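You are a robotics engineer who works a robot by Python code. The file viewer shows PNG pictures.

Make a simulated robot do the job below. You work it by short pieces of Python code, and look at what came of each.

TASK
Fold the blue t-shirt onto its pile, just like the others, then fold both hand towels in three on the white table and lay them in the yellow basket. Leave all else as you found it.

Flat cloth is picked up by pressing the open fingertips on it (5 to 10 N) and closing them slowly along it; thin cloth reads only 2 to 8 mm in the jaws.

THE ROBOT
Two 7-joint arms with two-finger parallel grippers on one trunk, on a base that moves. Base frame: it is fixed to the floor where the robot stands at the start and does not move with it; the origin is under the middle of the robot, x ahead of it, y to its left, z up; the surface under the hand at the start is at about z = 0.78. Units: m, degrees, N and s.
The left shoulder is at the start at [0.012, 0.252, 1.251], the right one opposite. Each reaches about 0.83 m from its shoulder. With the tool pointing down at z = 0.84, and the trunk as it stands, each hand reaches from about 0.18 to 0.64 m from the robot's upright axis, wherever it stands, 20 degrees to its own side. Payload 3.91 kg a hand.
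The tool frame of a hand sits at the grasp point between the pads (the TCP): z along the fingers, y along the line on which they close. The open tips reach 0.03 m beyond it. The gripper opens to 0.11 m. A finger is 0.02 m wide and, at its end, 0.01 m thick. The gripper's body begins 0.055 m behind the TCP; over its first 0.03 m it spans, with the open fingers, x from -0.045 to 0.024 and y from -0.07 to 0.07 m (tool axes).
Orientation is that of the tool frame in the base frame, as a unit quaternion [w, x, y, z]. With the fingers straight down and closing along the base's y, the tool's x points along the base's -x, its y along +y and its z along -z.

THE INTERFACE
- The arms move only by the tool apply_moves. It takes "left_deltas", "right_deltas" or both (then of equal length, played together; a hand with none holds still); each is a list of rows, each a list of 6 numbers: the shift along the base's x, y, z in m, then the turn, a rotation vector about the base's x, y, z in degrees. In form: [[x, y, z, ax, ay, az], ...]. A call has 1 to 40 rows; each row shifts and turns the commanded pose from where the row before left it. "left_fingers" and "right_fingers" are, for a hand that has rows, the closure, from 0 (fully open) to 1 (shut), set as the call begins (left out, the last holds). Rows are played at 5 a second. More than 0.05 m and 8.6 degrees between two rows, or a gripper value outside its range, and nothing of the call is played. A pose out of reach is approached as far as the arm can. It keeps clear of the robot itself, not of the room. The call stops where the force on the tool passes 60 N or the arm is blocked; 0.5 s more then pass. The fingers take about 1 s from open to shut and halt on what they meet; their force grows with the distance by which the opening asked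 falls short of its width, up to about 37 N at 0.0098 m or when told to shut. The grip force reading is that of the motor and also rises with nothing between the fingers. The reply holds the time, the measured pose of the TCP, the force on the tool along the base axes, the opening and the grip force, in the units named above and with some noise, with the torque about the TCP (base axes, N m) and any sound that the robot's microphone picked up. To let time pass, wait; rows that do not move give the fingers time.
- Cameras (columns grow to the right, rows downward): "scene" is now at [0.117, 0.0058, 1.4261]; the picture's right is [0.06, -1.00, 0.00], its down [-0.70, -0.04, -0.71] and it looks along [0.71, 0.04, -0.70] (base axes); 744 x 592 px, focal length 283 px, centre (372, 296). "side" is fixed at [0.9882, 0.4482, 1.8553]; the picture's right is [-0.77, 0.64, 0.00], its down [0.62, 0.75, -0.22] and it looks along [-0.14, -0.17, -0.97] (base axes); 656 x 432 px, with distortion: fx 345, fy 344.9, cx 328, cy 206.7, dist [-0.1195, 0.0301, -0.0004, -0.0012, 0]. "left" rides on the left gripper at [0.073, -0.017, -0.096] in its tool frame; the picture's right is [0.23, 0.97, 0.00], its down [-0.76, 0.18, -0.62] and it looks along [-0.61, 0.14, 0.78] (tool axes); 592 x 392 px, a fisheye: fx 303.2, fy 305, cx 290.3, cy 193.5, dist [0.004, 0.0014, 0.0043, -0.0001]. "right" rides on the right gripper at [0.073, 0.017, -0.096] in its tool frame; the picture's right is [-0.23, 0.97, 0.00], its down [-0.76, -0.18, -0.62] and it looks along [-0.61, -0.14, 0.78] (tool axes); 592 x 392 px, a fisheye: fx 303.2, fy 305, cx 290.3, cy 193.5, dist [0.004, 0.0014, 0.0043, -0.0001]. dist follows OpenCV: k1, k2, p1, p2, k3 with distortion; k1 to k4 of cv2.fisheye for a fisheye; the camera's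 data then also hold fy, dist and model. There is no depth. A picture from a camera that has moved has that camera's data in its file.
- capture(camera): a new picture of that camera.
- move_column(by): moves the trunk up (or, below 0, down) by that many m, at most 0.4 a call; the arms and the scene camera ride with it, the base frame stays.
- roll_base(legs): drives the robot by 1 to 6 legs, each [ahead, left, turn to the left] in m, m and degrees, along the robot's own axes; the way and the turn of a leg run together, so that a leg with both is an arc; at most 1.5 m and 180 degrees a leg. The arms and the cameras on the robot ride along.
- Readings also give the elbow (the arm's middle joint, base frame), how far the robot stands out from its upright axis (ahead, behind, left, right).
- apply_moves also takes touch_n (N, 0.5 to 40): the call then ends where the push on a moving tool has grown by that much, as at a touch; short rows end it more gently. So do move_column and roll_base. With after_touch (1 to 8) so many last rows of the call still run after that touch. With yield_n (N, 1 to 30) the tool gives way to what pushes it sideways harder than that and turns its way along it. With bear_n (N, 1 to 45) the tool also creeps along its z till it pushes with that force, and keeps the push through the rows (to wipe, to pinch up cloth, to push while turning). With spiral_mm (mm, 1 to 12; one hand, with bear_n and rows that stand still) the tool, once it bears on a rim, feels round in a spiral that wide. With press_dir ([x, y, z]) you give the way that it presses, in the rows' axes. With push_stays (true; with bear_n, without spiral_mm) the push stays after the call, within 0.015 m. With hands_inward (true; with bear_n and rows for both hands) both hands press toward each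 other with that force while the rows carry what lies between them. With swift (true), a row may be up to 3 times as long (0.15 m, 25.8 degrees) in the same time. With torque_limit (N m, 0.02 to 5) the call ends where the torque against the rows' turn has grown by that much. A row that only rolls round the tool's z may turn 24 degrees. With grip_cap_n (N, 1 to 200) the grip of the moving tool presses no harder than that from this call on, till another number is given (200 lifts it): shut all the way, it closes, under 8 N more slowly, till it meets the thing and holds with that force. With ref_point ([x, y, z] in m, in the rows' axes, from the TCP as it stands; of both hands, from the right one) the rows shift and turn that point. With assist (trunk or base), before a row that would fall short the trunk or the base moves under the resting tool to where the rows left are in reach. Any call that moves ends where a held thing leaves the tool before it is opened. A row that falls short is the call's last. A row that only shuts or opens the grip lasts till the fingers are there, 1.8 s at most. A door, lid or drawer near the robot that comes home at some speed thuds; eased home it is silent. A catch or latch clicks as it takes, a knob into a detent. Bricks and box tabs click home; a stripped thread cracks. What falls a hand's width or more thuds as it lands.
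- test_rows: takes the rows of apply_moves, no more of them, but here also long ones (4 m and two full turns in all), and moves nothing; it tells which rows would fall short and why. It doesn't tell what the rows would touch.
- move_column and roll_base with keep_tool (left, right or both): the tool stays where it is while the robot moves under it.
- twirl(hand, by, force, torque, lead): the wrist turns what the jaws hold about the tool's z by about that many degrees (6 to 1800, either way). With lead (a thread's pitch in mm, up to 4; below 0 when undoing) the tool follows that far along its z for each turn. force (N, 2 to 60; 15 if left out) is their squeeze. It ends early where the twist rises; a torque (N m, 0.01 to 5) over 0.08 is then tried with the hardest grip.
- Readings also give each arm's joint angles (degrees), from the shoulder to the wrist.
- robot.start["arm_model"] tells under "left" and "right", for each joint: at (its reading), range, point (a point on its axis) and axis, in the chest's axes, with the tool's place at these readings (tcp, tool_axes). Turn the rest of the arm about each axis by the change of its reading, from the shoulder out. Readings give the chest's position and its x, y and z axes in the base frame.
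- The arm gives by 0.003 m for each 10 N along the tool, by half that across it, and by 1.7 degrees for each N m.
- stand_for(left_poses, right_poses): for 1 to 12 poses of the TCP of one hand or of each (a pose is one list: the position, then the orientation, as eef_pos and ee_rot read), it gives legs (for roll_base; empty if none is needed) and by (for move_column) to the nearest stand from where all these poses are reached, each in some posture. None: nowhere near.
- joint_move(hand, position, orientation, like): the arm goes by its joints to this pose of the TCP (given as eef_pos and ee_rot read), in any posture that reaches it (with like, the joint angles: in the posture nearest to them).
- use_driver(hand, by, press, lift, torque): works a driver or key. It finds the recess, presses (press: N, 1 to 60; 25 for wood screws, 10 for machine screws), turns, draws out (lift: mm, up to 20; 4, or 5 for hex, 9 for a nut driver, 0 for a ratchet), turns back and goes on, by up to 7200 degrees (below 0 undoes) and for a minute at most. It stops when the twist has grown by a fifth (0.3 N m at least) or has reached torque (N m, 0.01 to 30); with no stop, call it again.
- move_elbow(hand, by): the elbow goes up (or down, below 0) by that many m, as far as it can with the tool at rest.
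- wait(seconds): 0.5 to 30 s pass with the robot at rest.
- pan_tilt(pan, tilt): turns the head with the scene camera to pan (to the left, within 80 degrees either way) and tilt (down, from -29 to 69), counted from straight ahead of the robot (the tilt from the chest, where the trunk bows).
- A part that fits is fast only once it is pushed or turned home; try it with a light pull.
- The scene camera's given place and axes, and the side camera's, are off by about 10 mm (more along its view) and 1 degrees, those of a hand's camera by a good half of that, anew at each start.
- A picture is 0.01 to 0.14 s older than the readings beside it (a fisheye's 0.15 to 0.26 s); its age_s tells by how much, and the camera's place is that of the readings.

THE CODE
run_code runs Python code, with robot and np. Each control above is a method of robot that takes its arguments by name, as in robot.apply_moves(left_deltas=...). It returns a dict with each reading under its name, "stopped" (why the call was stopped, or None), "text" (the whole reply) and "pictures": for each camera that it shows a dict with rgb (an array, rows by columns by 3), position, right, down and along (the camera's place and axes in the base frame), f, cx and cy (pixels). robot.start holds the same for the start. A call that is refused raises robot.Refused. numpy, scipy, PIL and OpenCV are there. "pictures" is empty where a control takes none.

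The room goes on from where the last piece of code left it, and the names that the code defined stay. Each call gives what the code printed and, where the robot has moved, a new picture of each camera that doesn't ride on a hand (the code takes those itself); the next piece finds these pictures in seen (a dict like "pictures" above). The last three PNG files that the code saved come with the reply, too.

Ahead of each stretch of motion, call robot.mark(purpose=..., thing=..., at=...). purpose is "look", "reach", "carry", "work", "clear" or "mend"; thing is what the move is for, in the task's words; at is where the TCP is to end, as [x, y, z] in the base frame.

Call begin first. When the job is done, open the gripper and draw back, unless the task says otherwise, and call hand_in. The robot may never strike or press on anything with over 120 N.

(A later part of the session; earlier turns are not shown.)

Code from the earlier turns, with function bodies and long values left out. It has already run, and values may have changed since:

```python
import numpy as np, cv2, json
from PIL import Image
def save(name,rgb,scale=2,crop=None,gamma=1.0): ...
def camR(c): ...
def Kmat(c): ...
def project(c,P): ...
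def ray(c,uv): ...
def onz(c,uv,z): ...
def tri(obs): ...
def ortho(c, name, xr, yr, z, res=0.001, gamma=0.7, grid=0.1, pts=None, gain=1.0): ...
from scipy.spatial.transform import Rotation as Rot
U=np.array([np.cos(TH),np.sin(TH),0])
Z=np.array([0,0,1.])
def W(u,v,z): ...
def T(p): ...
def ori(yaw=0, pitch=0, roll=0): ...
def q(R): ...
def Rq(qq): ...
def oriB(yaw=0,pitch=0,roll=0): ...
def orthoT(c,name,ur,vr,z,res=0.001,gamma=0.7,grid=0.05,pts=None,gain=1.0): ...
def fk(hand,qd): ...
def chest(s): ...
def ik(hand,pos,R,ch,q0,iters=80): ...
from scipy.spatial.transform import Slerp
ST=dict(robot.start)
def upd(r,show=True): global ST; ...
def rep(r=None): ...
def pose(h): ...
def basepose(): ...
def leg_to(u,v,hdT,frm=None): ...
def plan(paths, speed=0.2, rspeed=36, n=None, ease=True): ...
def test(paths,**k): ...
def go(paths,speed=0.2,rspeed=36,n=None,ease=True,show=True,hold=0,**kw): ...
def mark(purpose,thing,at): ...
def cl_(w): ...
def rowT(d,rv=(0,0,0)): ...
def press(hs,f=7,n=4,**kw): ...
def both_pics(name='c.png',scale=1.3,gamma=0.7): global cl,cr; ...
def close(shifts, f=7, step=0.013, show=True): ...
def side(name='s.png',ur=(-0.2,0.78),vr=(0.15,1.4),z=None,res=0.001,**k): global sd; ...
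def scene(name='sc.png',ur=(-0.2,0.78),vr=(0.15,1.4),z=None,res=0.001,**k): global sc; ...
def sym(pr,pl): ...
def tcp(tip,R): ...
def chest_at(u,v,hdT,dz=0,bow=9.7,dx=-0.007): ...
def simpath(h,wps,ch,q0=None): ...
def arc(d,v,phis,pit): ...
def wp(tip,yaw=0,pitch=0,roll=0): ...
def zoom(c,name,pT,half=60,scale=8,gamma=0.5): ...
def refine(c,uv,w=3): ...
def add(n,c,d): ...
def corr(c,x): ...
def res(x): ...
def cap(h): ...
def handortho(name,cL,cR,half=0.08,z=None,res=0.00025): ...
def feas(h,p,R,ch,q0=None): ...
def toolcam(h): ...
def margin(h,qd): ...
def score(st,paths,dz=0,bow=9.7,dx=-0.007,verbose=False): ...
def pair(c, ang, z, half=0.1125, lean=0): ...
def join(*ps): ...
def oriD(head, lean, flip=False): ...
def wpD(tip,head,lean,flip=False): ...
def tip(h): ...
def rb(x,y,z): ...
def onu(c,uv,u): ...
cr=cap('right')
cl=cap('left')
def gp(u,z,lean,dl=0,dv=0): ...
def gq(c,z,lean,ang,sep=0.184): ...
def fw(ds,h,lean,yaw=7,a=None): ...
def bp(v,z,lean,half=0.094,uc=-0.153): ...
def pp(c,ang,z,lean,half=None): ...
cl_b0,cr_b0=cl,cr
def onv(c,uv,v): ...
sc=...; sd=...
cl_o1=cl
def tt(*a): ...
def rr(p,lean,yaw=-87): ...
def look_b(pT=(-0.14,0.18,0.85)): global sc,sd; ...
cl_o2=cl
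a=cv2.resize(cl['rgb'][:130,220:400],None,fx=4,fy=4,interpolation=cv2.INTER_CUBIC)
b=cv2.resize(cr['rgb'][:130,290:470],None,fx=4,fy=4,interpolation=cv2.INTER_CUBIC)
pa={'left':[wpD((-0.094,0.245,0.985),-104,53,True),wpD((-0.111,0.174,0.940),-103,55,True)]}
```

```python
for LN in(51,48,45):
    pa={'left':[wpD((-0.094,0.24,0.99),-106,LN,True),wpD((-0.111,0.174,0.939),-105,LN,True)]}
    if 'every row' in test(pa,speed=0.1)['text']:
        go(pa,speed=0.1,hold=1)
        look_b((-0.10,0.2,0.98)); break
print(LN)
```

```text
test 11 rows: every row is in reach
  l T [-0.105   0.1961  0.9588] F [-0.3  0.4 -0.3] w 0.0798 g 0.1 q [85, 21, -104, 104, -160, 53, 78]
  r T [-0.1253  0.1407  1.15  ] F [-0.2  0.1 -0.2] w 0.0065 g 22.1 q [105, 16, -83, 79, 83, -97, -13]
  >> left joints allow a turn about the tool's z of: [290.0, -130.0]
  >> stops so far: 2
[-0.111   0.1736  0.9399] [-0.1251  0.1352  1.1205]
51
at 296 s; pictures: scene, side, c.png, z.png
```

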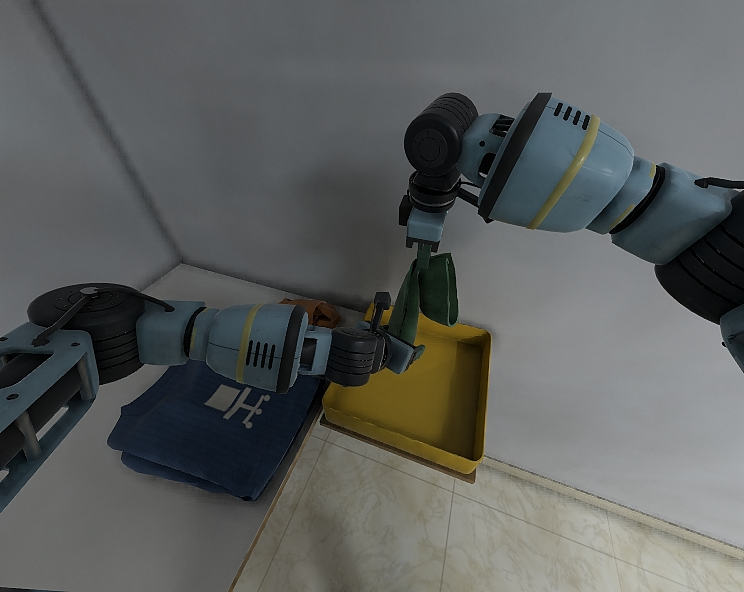

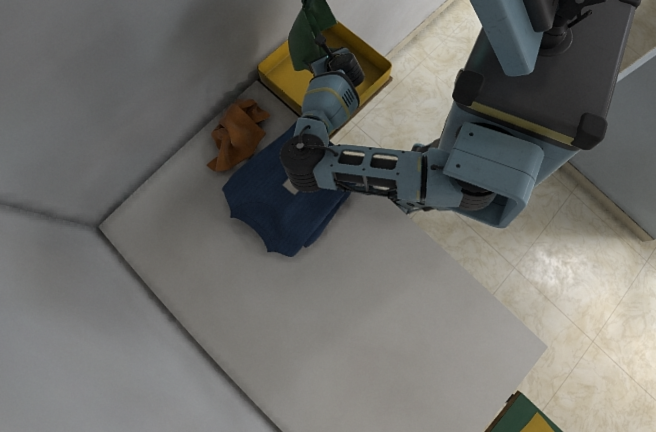

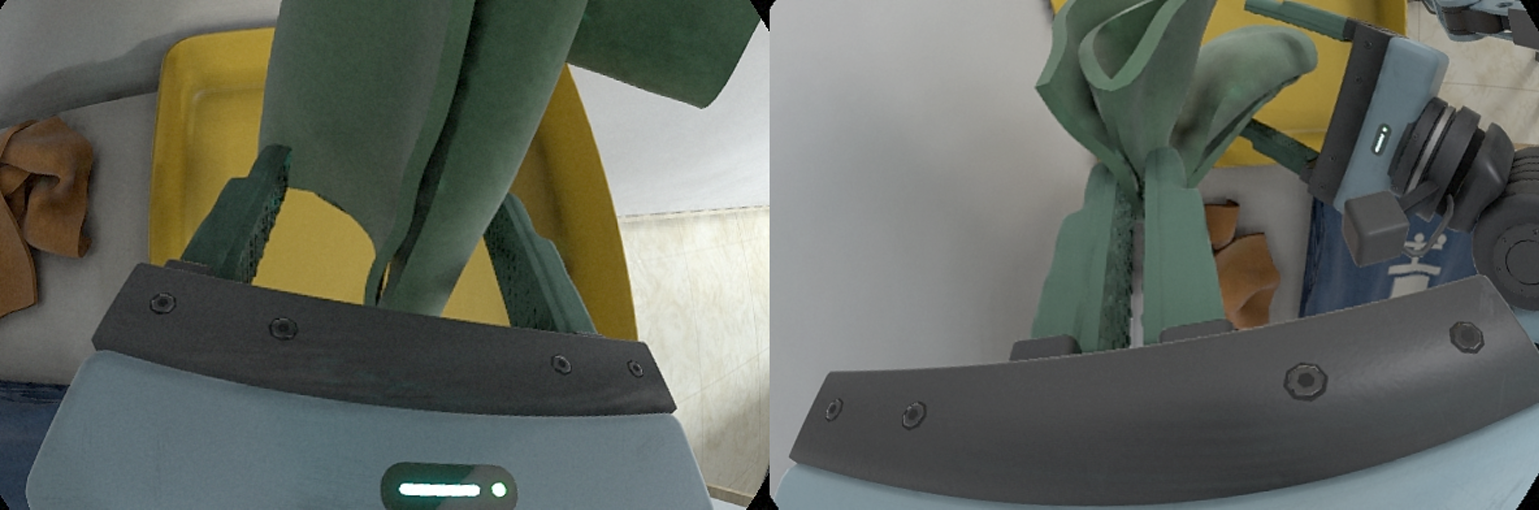

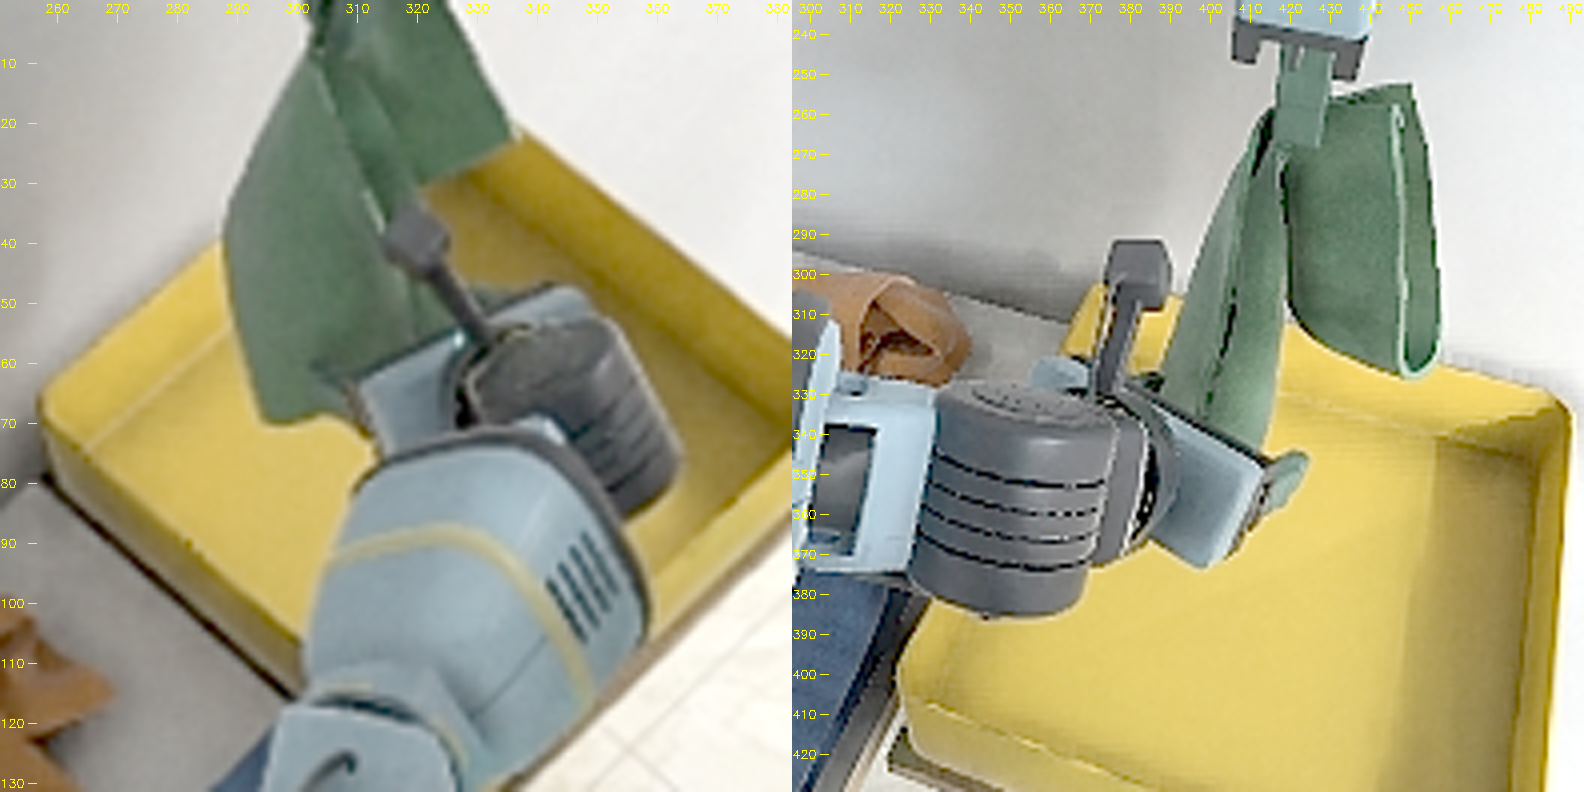

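```python
r=robot.apply_moves(left_deltas=[[0]*6]*2,left_fingers=1.0); upd(r)
def pq(c,z,lean,half=0.089,tilt=8,ang=-88):
    d=pp(c,ang,z,lean,half); a=np.radians(ang); n=np.array([-np.sin(a),np.cos(a)])
    R=d['left'][1]
    R2=R*Rot.from_euler('y',tilt,degrees=True)
    if (R2.as_matrix()[:,2]@U)<(R.as_matrix()[:,2]@U): R2=R*Rot.from_euler('y',-tilt,degrees=True)
    d['left']=(tcp((*(np.array(c)+half*n),z),R2),R2); return d
end=pq((-0.15,0.115),0.995,20)
_,RL=pose('left'); _,RR=pose('right')
RLm=Slerp([0,1],Rot.concatenate([RL,end['left'][1]]))(0.5); RRm=Slerp([0,1],Rot.concatenate([RR,end['right'][1]]))(0.5)
pa={'left':[(tcp((-0.082,0.148,0.962),RLm),RLm),end['left']],'right':[(tcp((-0.205,0.125,1.085),RRm),RRm),end['right']]}
if ST['left_width']>0.003 and 'every row' in test(pa,speed=0.1,rspeed=30)['text']:
    go(pa,speed=0.1,rspeed=30,hold=2)
    look_b((-0.15,0.15,0.9))
```

```text
l T [-0.1052  0.1959  0.9585] F [-0.3  0.5  0. ] w 0.0084 g 27.3 q [85, 21, -104, 104, -160, 53, 78]
  r T [-0.1255  0.1406  1.1495] F [-0.1  0.3 -0.6] w 0.0065 g 23.0 q [105, 16, -83, 79, 83, -97, -13]
  >> left joints allow a turn about the tool's z of: [290.0, -130.0]
  >> stops so far: 2
test 15 rows: every row is in reach
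  l T [-0.0658  0.1278  1.022 ] F [-3.1 -0.7 -1.3] w 0.0080 g 26.9 q [111, -1, -119, 70, -91, 62, -31]
  r T [-0.2393  0.1226  1.0236] F [2.1 0.9 1.2] w 0.0065 g 22.5 q [94, 37, -90, 102, 65, -83, -9]
  >> left joints allow a turn about the tool's z of: [140.0, -200.0]
  >> right joints allow a turn about the tool's z of: [210.0, -170.0]
  >> stops so far: 2
[-0.0611  0.1178  0.9941] [-0.2385  0.1125  0.9954]
at 302 s; pictures: scene, side, c.png, z.png
```

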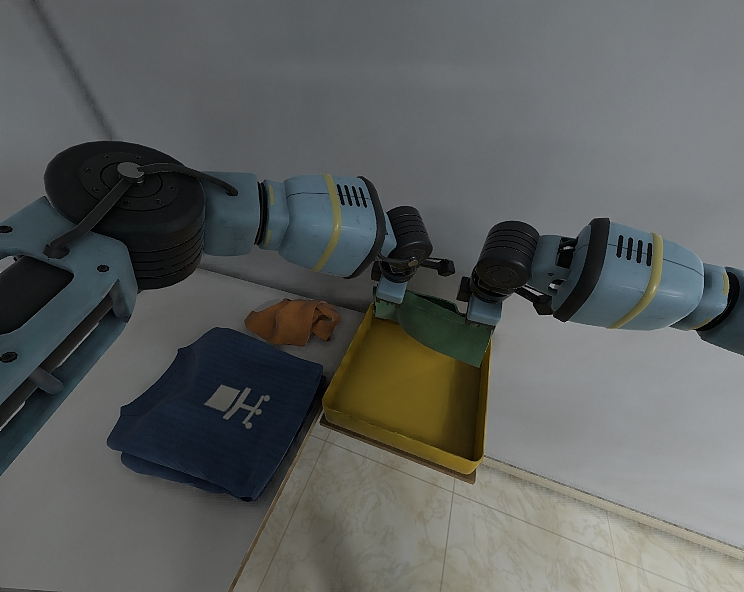

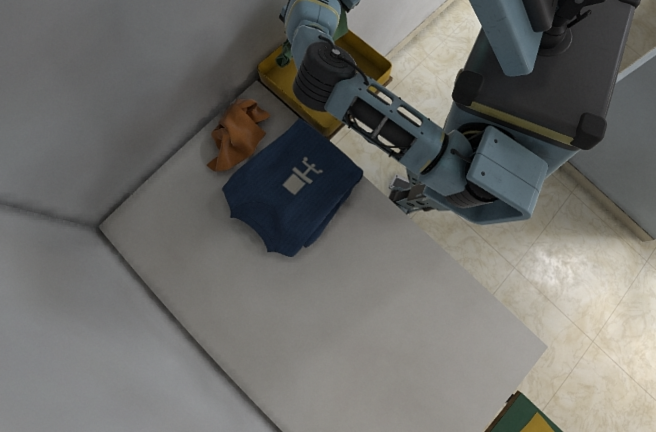

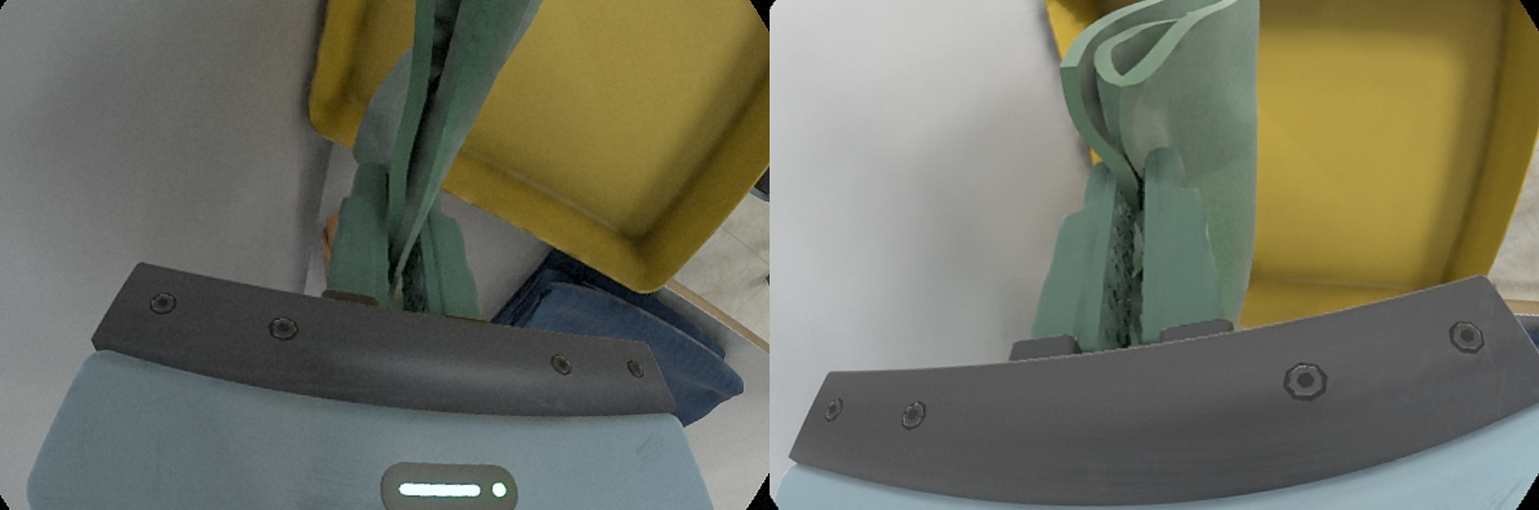

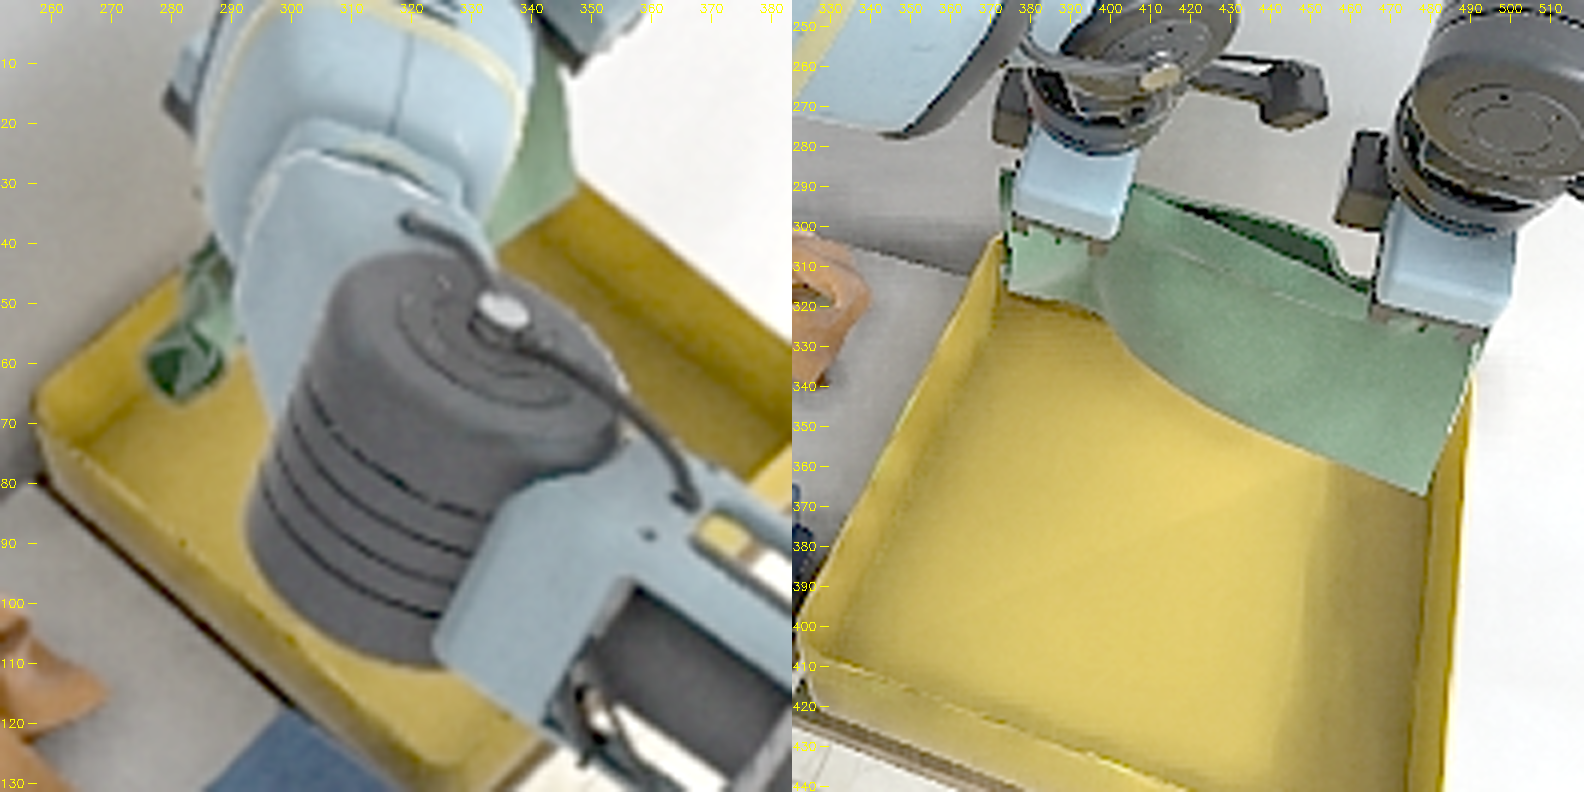

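```python
def hp(p,lean,yaw,tilt=0):
    R=Rot.from_rotvec(Z*np.radians(yaw))*ori(90,lean)*Rot.from_euler('y',-tilt*TS,degrees=True); return (tcp(p,R),R)
R0_=Rot.from_rotvec(Z*np.radians(-87))*ori(90,20)
TS=1 if ((R0_*Rot.from_euler('y',-8,degrees=True)).as_matrix()[:,2]@U)>(R0_.as_matrix()[:,2]@U) else -1
pa={'left':[hp((-0.062,0.098,0.945),22,-84,10)],'right':[hp((-0.235,0.088,0.98),26,-87,0)]}
if 'every row' in test(pa,speed=0.07)['text']:
    go(pa,speed=0.07,hold=2)
    look_b((-0.15,0.15,0.88))
```

```text
test 5 rows: every row is in reach
  l T [-0.0674  0.1086  0.9732] F [-0.8 -0.1 -0.1] w 0.0080 g 26.5 q [105, -7, -123, 60, -93, 60, -29]
  r T [-0.2362  0.1005  1.0069] F [-0.2  0.2  0. ] w 0.0065 g 22.7 q [92, 36, -93, 100, 57, -80, -7]
  >> left joints allow a turn about the tool's z of: [140.0, -200.0]
  >> right joints allow a turn about the tool's z of: [140.0, -170.0]
  >> stops so far: 2
[-0.0611  0.0981  0.9458] [-0.2356  0.0873  0.98  ]
at 304 s; pictures: scene, side, c.png, z.png
```

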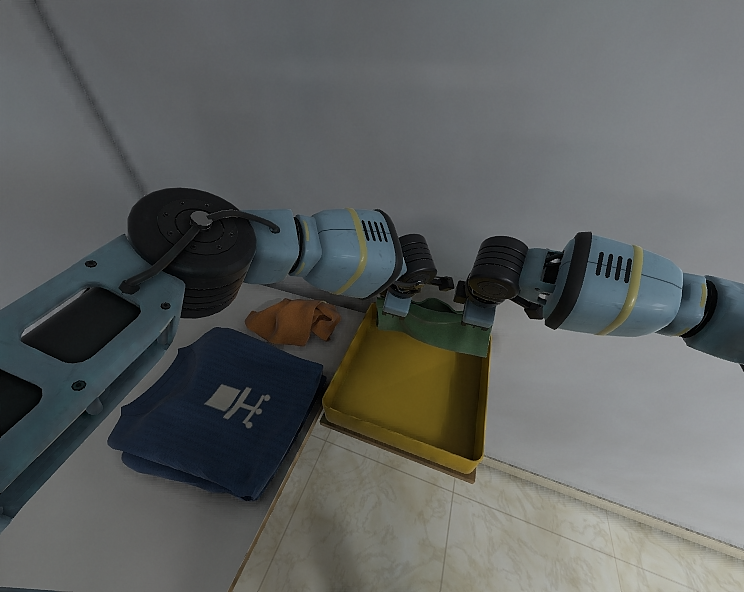

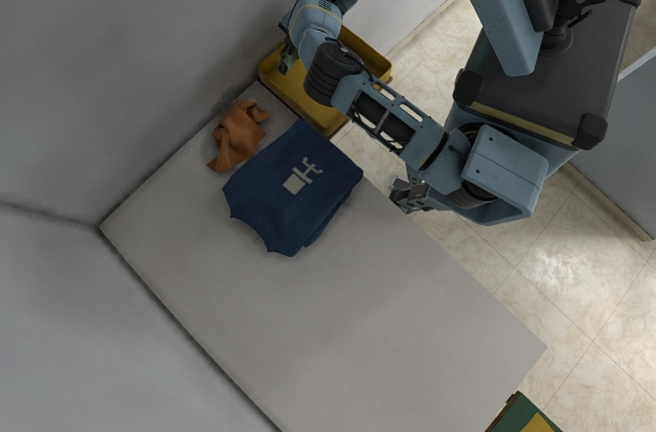

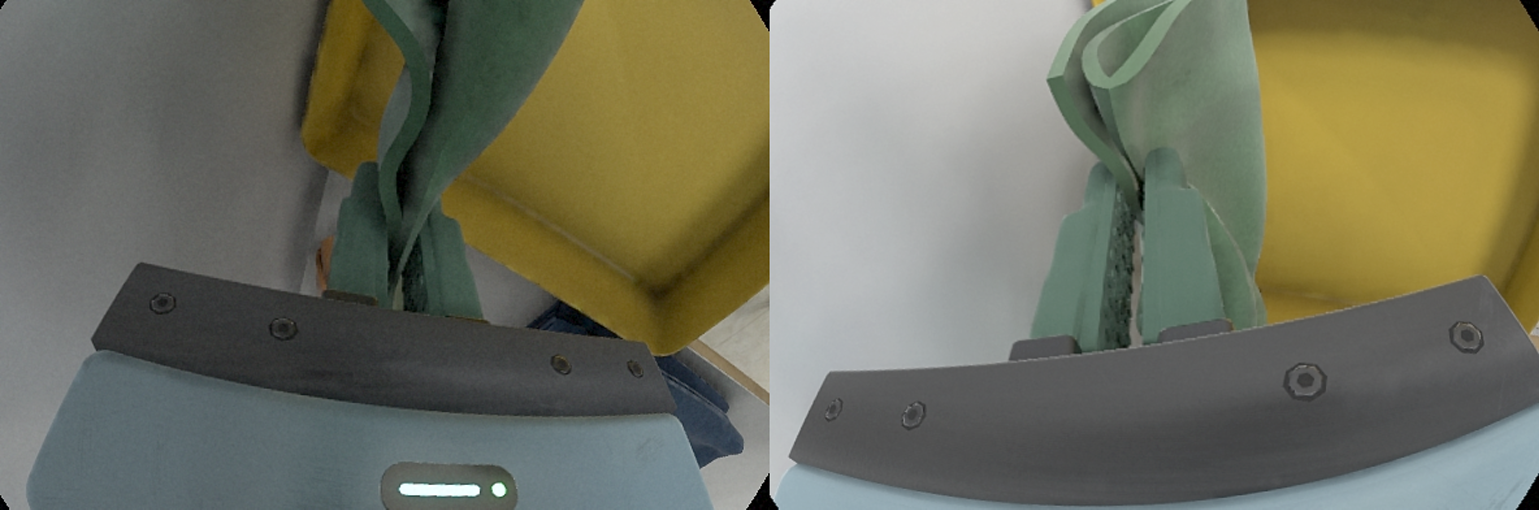

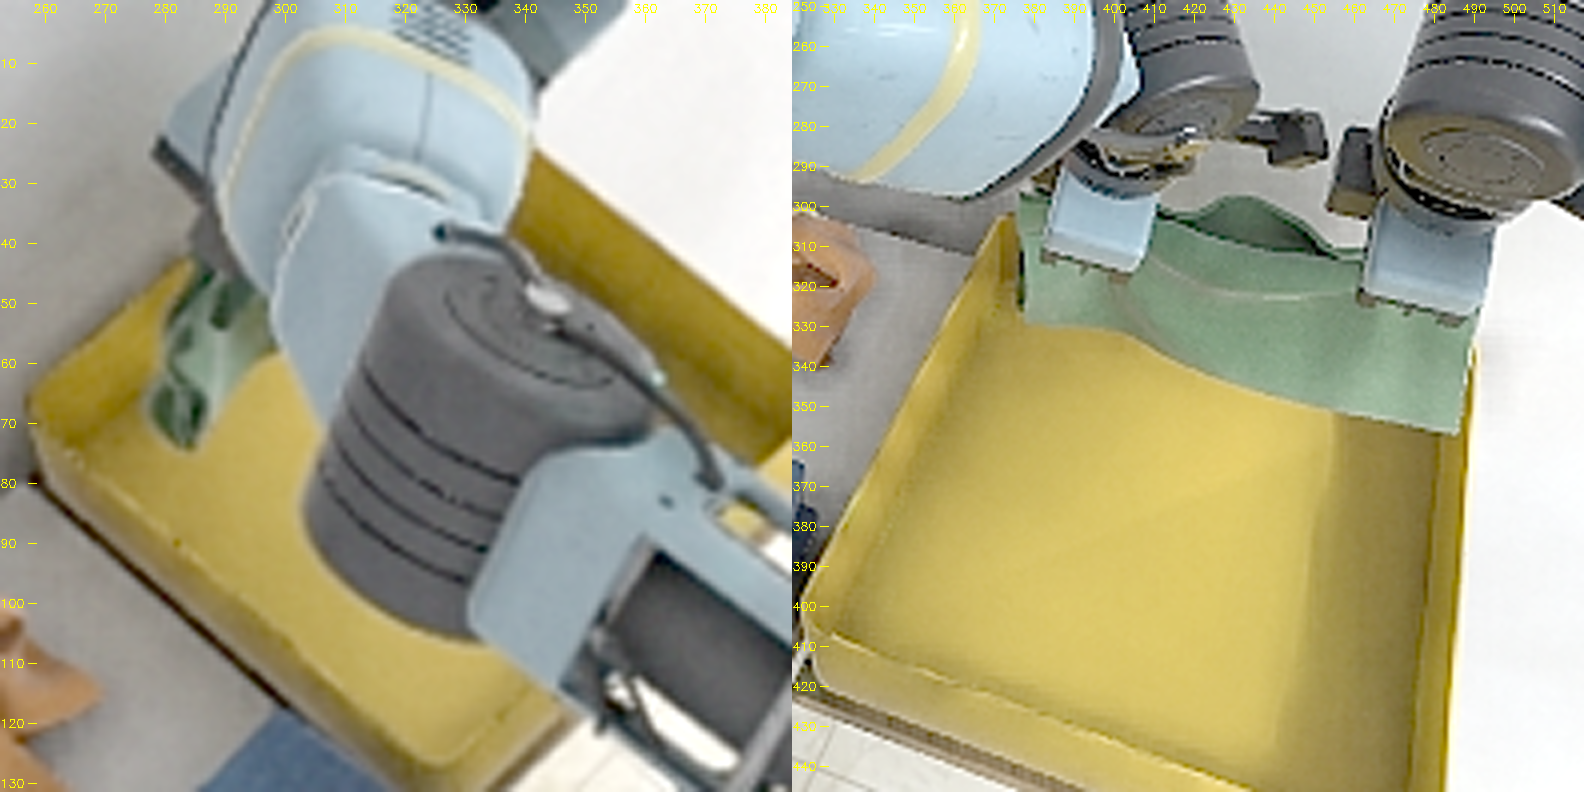

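```python
print(onv(sc,(486,356),0.11).round(3),onv(sc,(378,329),0.08).round(3))
pa={'left':[hp((-0.052,0.10,0.915),23,-84,9),hp((-0.052,0.14,0.88),24,-82,6),hp((-0.052,0.182,0.84),23,-80,3),hp((-0.052,0.208,0.804),21,-78,1)],
    'right':[hp((-0.229,0.092,0.935),26,-87),hp((-0.231,0.137,0.893),25,-87),hp((-0.232,0.187,0.846),22,-87),hp((-0.232,0.220,0.804),18,-87)]}
if 'every row' in test(pa,speed=0.08)['text']:
    go(pa,speed=0.08,hold=1)
    look_b((-0.15,0.15,0.85))
```

```text
[-0.299  0.11   0.876] [-0.023  0.08   0.817]
test 16 rows: every row is in reach
  l T [-0.0564  0.2186  0.832 ] F [-3.2 -0.9  3.1] w 0.0084 g 27.9 q [92, 6, -125, 83, -121, 52, 1]
  r T [-0.2311  0.2299  0.8343] F [ 1.9 -0.3  5.4] w 0.0065 g 22.7 q [74, 32, -102, 105, 42, -75, 10]
  >> left joints allow a turn about the tool's z of: [180.0, -210.0]
  >> right joints allow a turn about the tool's z of: [230.0, -210.0]
  >> stops so far: 2
[-0.0535  0.2079  0.8041] [-0.2306  0.2203  0.8059]
at 308 s; pictures: scene, side, c.png, z.png
```

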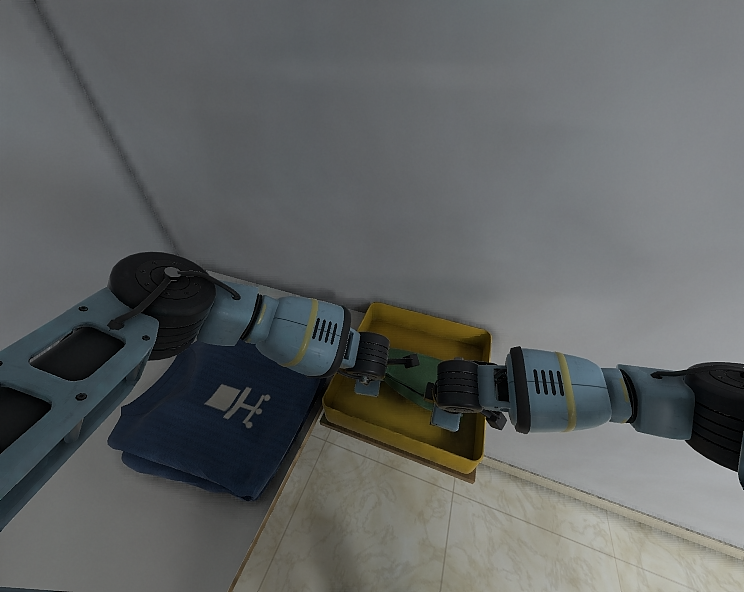

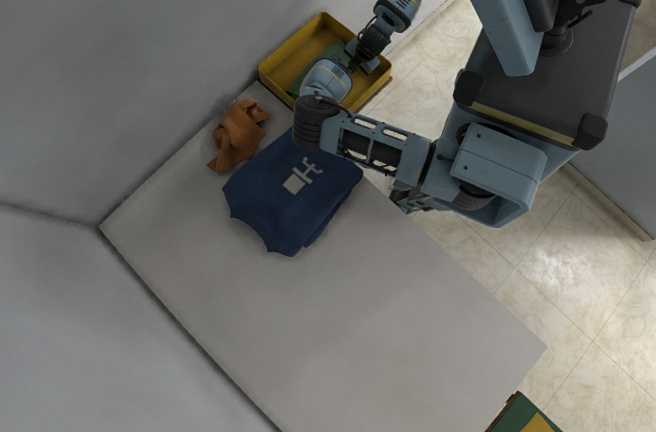

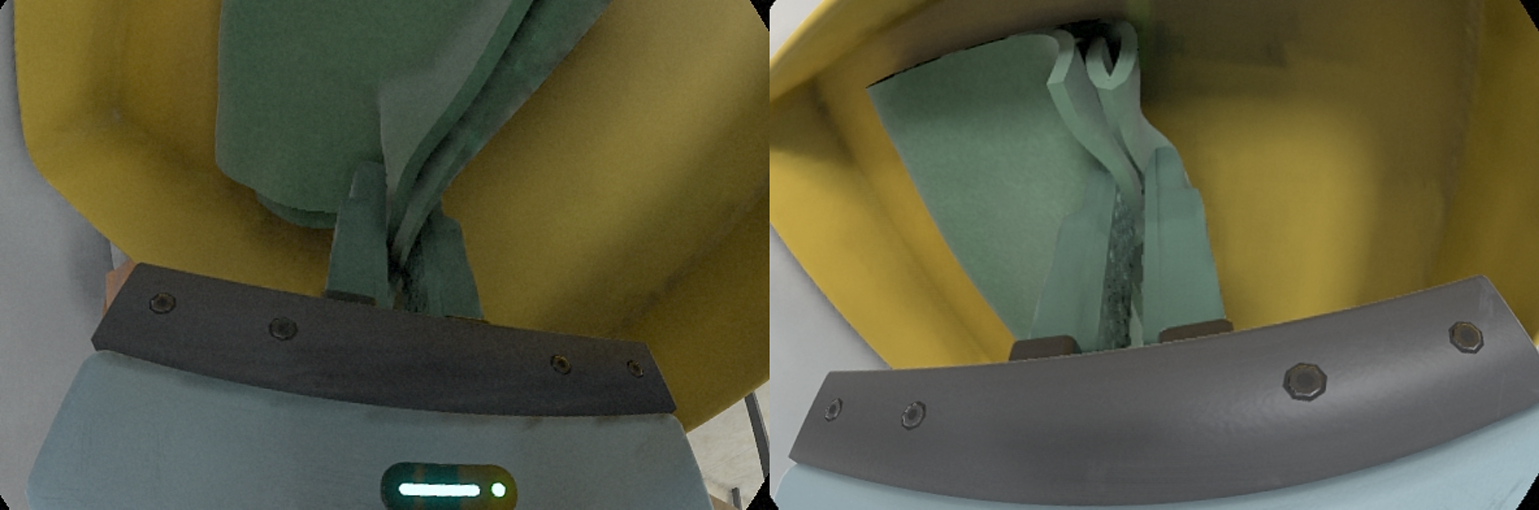

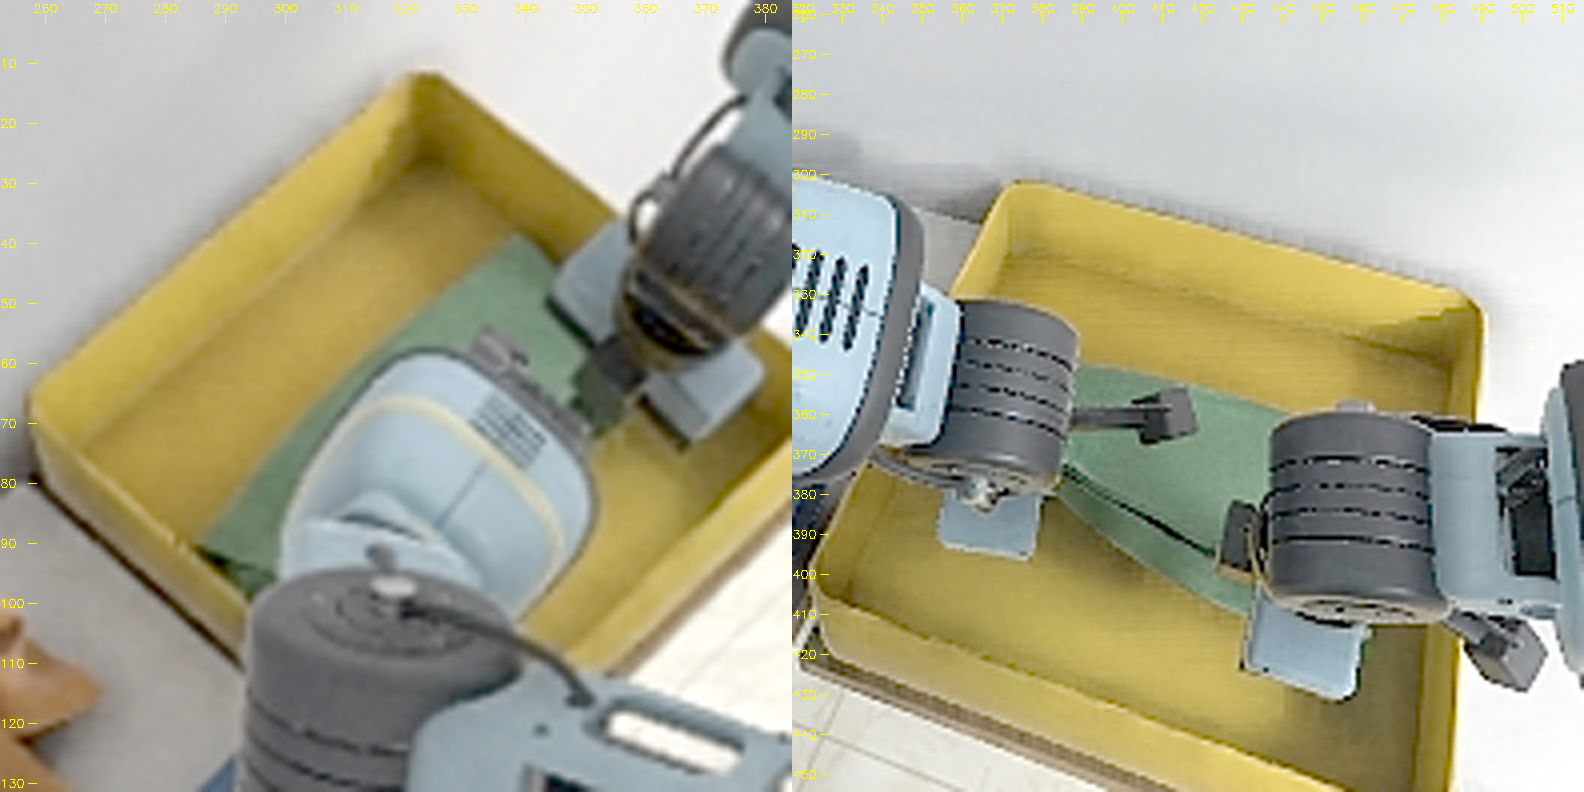

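```python
pa={'left':[hp((-0.055,0.228,0.812),14,-83,0)],'right':[hp((-0.231,0.240,0.813),11,-87)]}
go(pa,speed=0.05,n=3)
mark('clear','green hand towel',(-0.146,0.26,0.9))
pb={'left':[hp((-0.056,0.248,0.814),9,-85,0),hp((-0.056,0.262,0.83),5,-86,0),hp((-0.056,0.265,0.865),4,-86,0)],
    'right':[hp((-0.231,0.258,0.815),7,-87),hp((-0.231,0.268,0.83),4,-87),hp((-0.231,0.27,0.865),4,-87)]}
go(pb,speed=0.045,left_fingers=cl_(0.052),right_fingers=cl_(0.05))
look_b((-0.15,0.15,0.85))
```

```text
l T [-0.0565  0.2349  0.8402] F [-3.  -0.6 -0.1] w 0.0084 g 27.2 q [94, 8, -124, 84, -110, 51, -12]
  r T [-0.2311  0.2465  0.841 ] F [2.5 0.3 1.1] w 0.0065 g 22.5 q [75, 33, -100, 105, 52, -75, 6]
  >> left joints allow a turn about the tool's z of: [160.0, -230.0]
  >> right joints allow a turn about the tool's z of: [230.0, -200.0]
  >> stops so far: 2
  l T [-0.0543  0.2673  0.8956] F [-0.2 -0.2  0.1] w 0.0521 g 0.1 q [100, 12, -120, 91, -94, 58, -24]
  r T [-0.2323  0.2707  0.8942] F [-0.1  0.4  0.3] w 0.0505 g 0.0 q [79, 34, -96, 111, 64, -81, 5]
  >> left joints allow a turn about the tool's z of: [140.0, -200.0]
  >> right joints allow a turn about the tool's z of: [190.0, -190.0]
  >> stops so far: 2
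[-0.0543  0.2654  0.8657] [-0.2324  0.2688  0.8643]
at 311 s; pictures: scene, side, c.png, z.png
```

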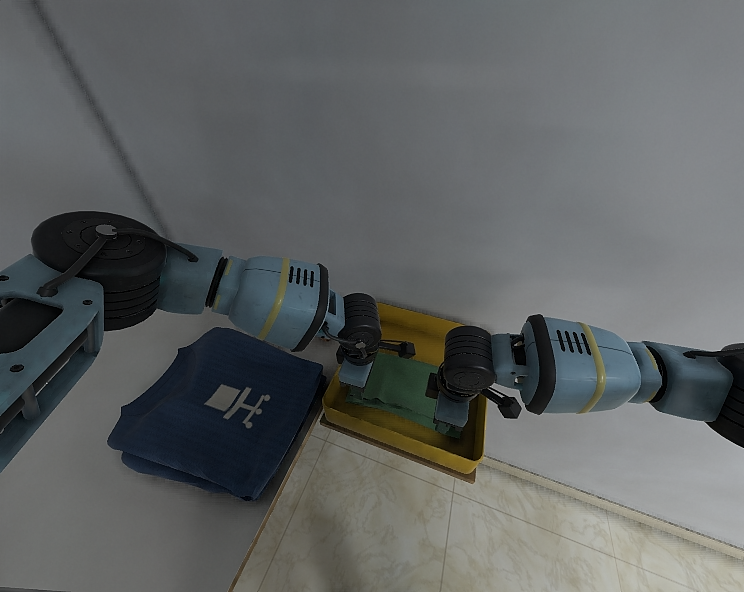

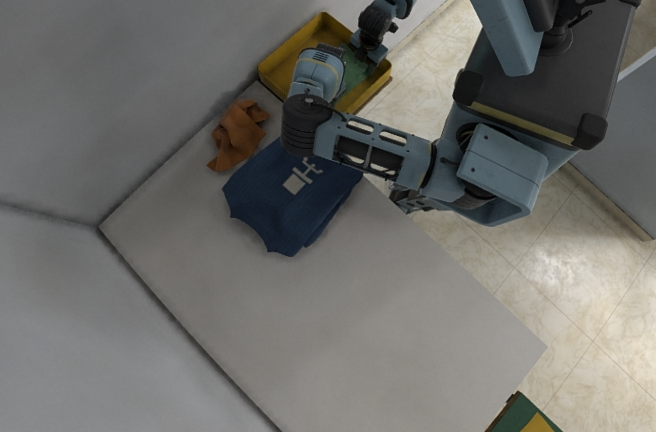

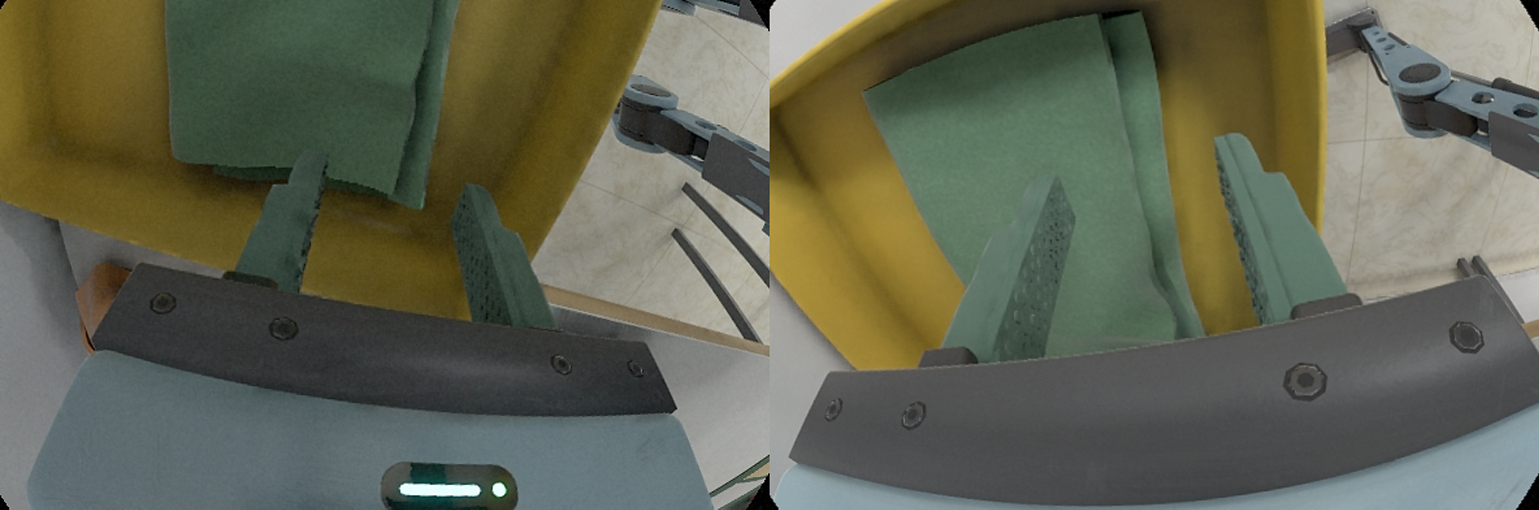

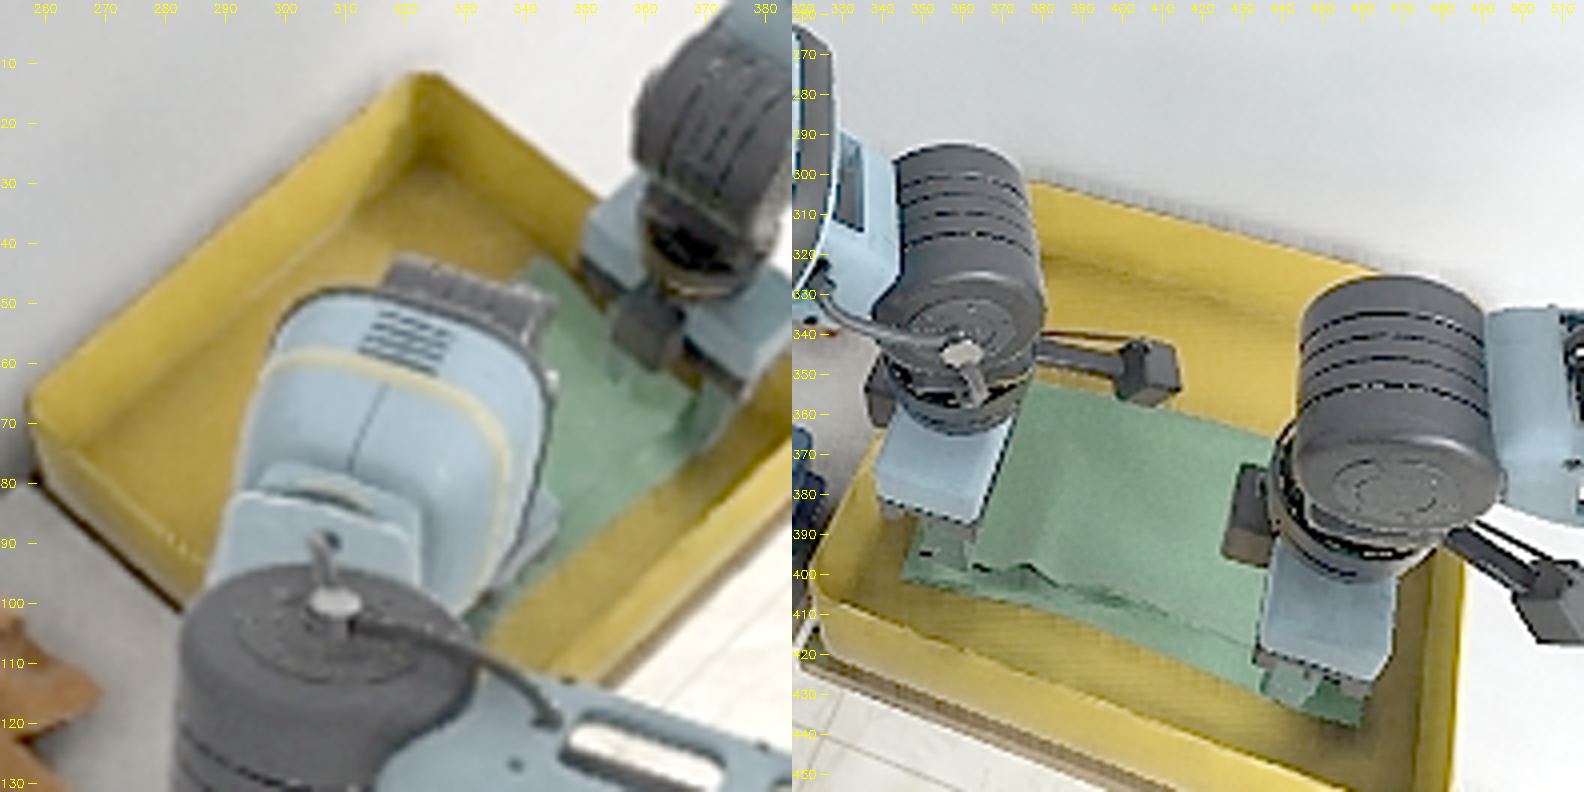

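```python
sd=cap('side')
obsP=[(cl_o1,(247.4,23.0)),(cl_b0,(241/1.3,130/1.3)),(cl_o2,(146/1.3,172/1.3))]
r=tri(obsP); print('P',T(r[0]).round(4),np.round(r[1],4))
obsQ=[(cl_o1,(158.6,143.4)),(cl_b0,(178/1.3,236/1.3)),(cl_o2,(4/1.3,163/1.3))]
r=tri(obsQ); print('Q',T(r[0]).round(4),np.round(r[1],4))
ims=[]
for c in (cl_o1,cl_b0,cl_o2):
    orthoT(c,'tmp.jpg',(0.05,0.40),(0.0,0.27),0.808,res=0.0005,gamma=0.6); ims.append(np.array(Image.open('tmp.jpg')))
Image.fromarray(np.hstack(ims)).save('o.png')
```

```text
P [0.1486 0.1938 0.8014] [0.004  0.001  0.0049]
Q [0.3523 0.144  0.8084] [0.0051 0.0037 0.0068]
at 311 s; pictures: o.png
```

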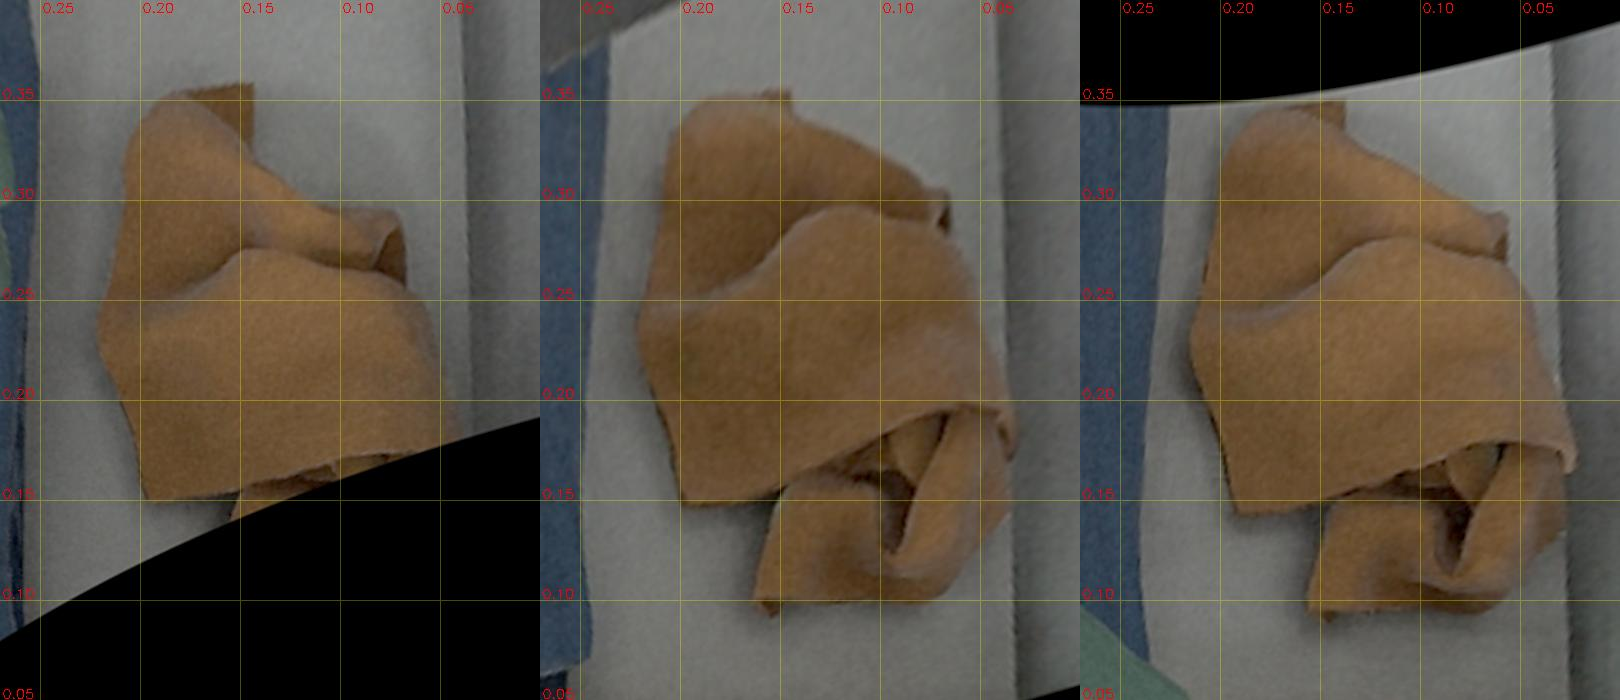

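```python
QL=ST['left_joint angles'];QR=ST['right_joint angles']
def pr(z,lean=0,p=(0.177,0.180)): return wp((*p,z),14,0,-lean)
path={'right':[pr(0.95),pr(0.805),pr(1.0,10,(0.19,0.17)),wpD((0.2,0.2,1.2),-40,35),wpD((0.22,0.25,1.42),-40,60)]}
path['right'][3]=(path['right'][3][0],Rot.from_rotvec(Z*np.radians(-50))*ori(70,35))
path['right'][4]=(path['right'][4][0],Rot.from_rotvec(Z*np.radians(-45))*ori(80,55))
for u in(-0.15,-0.19):
  for v in(0.64,0.68,0.72):
    print([((u,v,hd),)+tuple(float(x) for x in score((u,v,hd),path)) for hd in(-25,-35,-45)])
```

```text
[((-0.15, 0.64, -25), 15.0, 0.1), ((-0.15, 0.64, -35), 20.7, 0.14), ((-0.15, 0.64, -45), 25.5, 0.18)]
[((-0.15, 0.68, -25), 16.0, 0.14), ((-0.15, 0.68, -35), 22.1, 0.17), ((-0.15, 0.68, -45), 20.0, 0.21)]
[((-0.15, 0.72, -25), 17.4, 0.17), ((-0.15, 0.72, -35), 23.7, 0.2), ((-0.15, 0.72, -45), -250.5, 0.27)]
[((-0.19, 0.64, -25), 17.3, 0.12), ((-0.19, 0.64, -35), 22.5, 0.16), ((-0.19, 0.64, -45), -0.8, 0.19)]
[((-0.19, 0.68, -25), 18.4, 0.15), ((-0.19, 0.68, -35), 24.0, 0.18), ((-0.19, 0.68, -45), -230.5, 0.27)]
[((-0.19, 0.72, -25), 19.8, 0.18), ((-0.19, 0.72, -35), 8.0, 0.22), ((-0.19, 0.72, -45), -4.9, 0.26)]
at 311 s; pictures: none, as the robot has not moved
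```

```python
mark('clear','green hand towel',(-0.265,0.24,1.03))
pa={'left':[hp((-0.05,0.275,0.95),4,-84),hp((0.07,0.39,1.06),8,-65)],'right':[hp((-0.235,0.265,0.94),4,-90),hp((-0.265,0.24,1.0),2,-102)]}
if 'every row' in test(pa,speed=0.2)['text']:
    go(pa,speed=0.2,show=False)
    scene('sc.png',ur=(-0.38,0.08),vr=(-0.06,0.40),z=0.805,res=0.0006)
    mark('reach','orange hand towel',(0.177,0.18,0.835))
    r=robot.roll_base(legs=[leg_to(-0.18,0.70,-30)]); upd(r); print(r['stopped'],basepose())
    if not r['stopped']:
        pa={'right':[wp((0.165,0.205,0.93),18,0,0),wp((0.177,0.182,0.87),14,0,0)]}
        if 'every row' in test(pa,speed=0.16)['text']:
            go(pa,speed=0.16,right_fingers=cl_(0.037))
            print(T(ST['right_elbow']))
            both_pics('c.png',1.3)
            handortho('h.png',None,(0.177,0.18),half=0.09,z=0.806,res=0.00025)
```

```text
test 9 rows: every row is in reach
  l T [0.2233 0.6933 1.0889] F [-0.2 -0.4  0.1] w 0.0521 g 0.0 q [128, 46, -118, 130, -87, 72, -3]
  r T [0.0784 0.3569 1.0299] F [0.1 0.6 0.4] w 0.0505 g 0.0 q [90, 42, -85, 116, 82, -92, 14]
  >> stops so far: 2
None (np.float64(-0.18055493103352202), np.float64(0.6990888118683348), np.float64(-29.7))
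test 9 rows: every row is in reach
  l T [0.2235 0.6936 1.0891] F [-0.2 -0.5  0.2] w 0.0521 g 0.1 q [128, 46, -118, 130, -86, 72, -3]
  r T [0.1777 0.1828 0.8997] F [0.  0.5 0.5] w 0.0365 g 0.0 q [81, 32, -86, 62, 79, -78, -13]
  >> right joints allow a turn about the tool's z of: [190.0, -160.0]
  >> stops so far: 2
[-0.1218  0.2042  1.1599]
at 318 s; pictures: scene, side, sc.png, c.png, h.png
```

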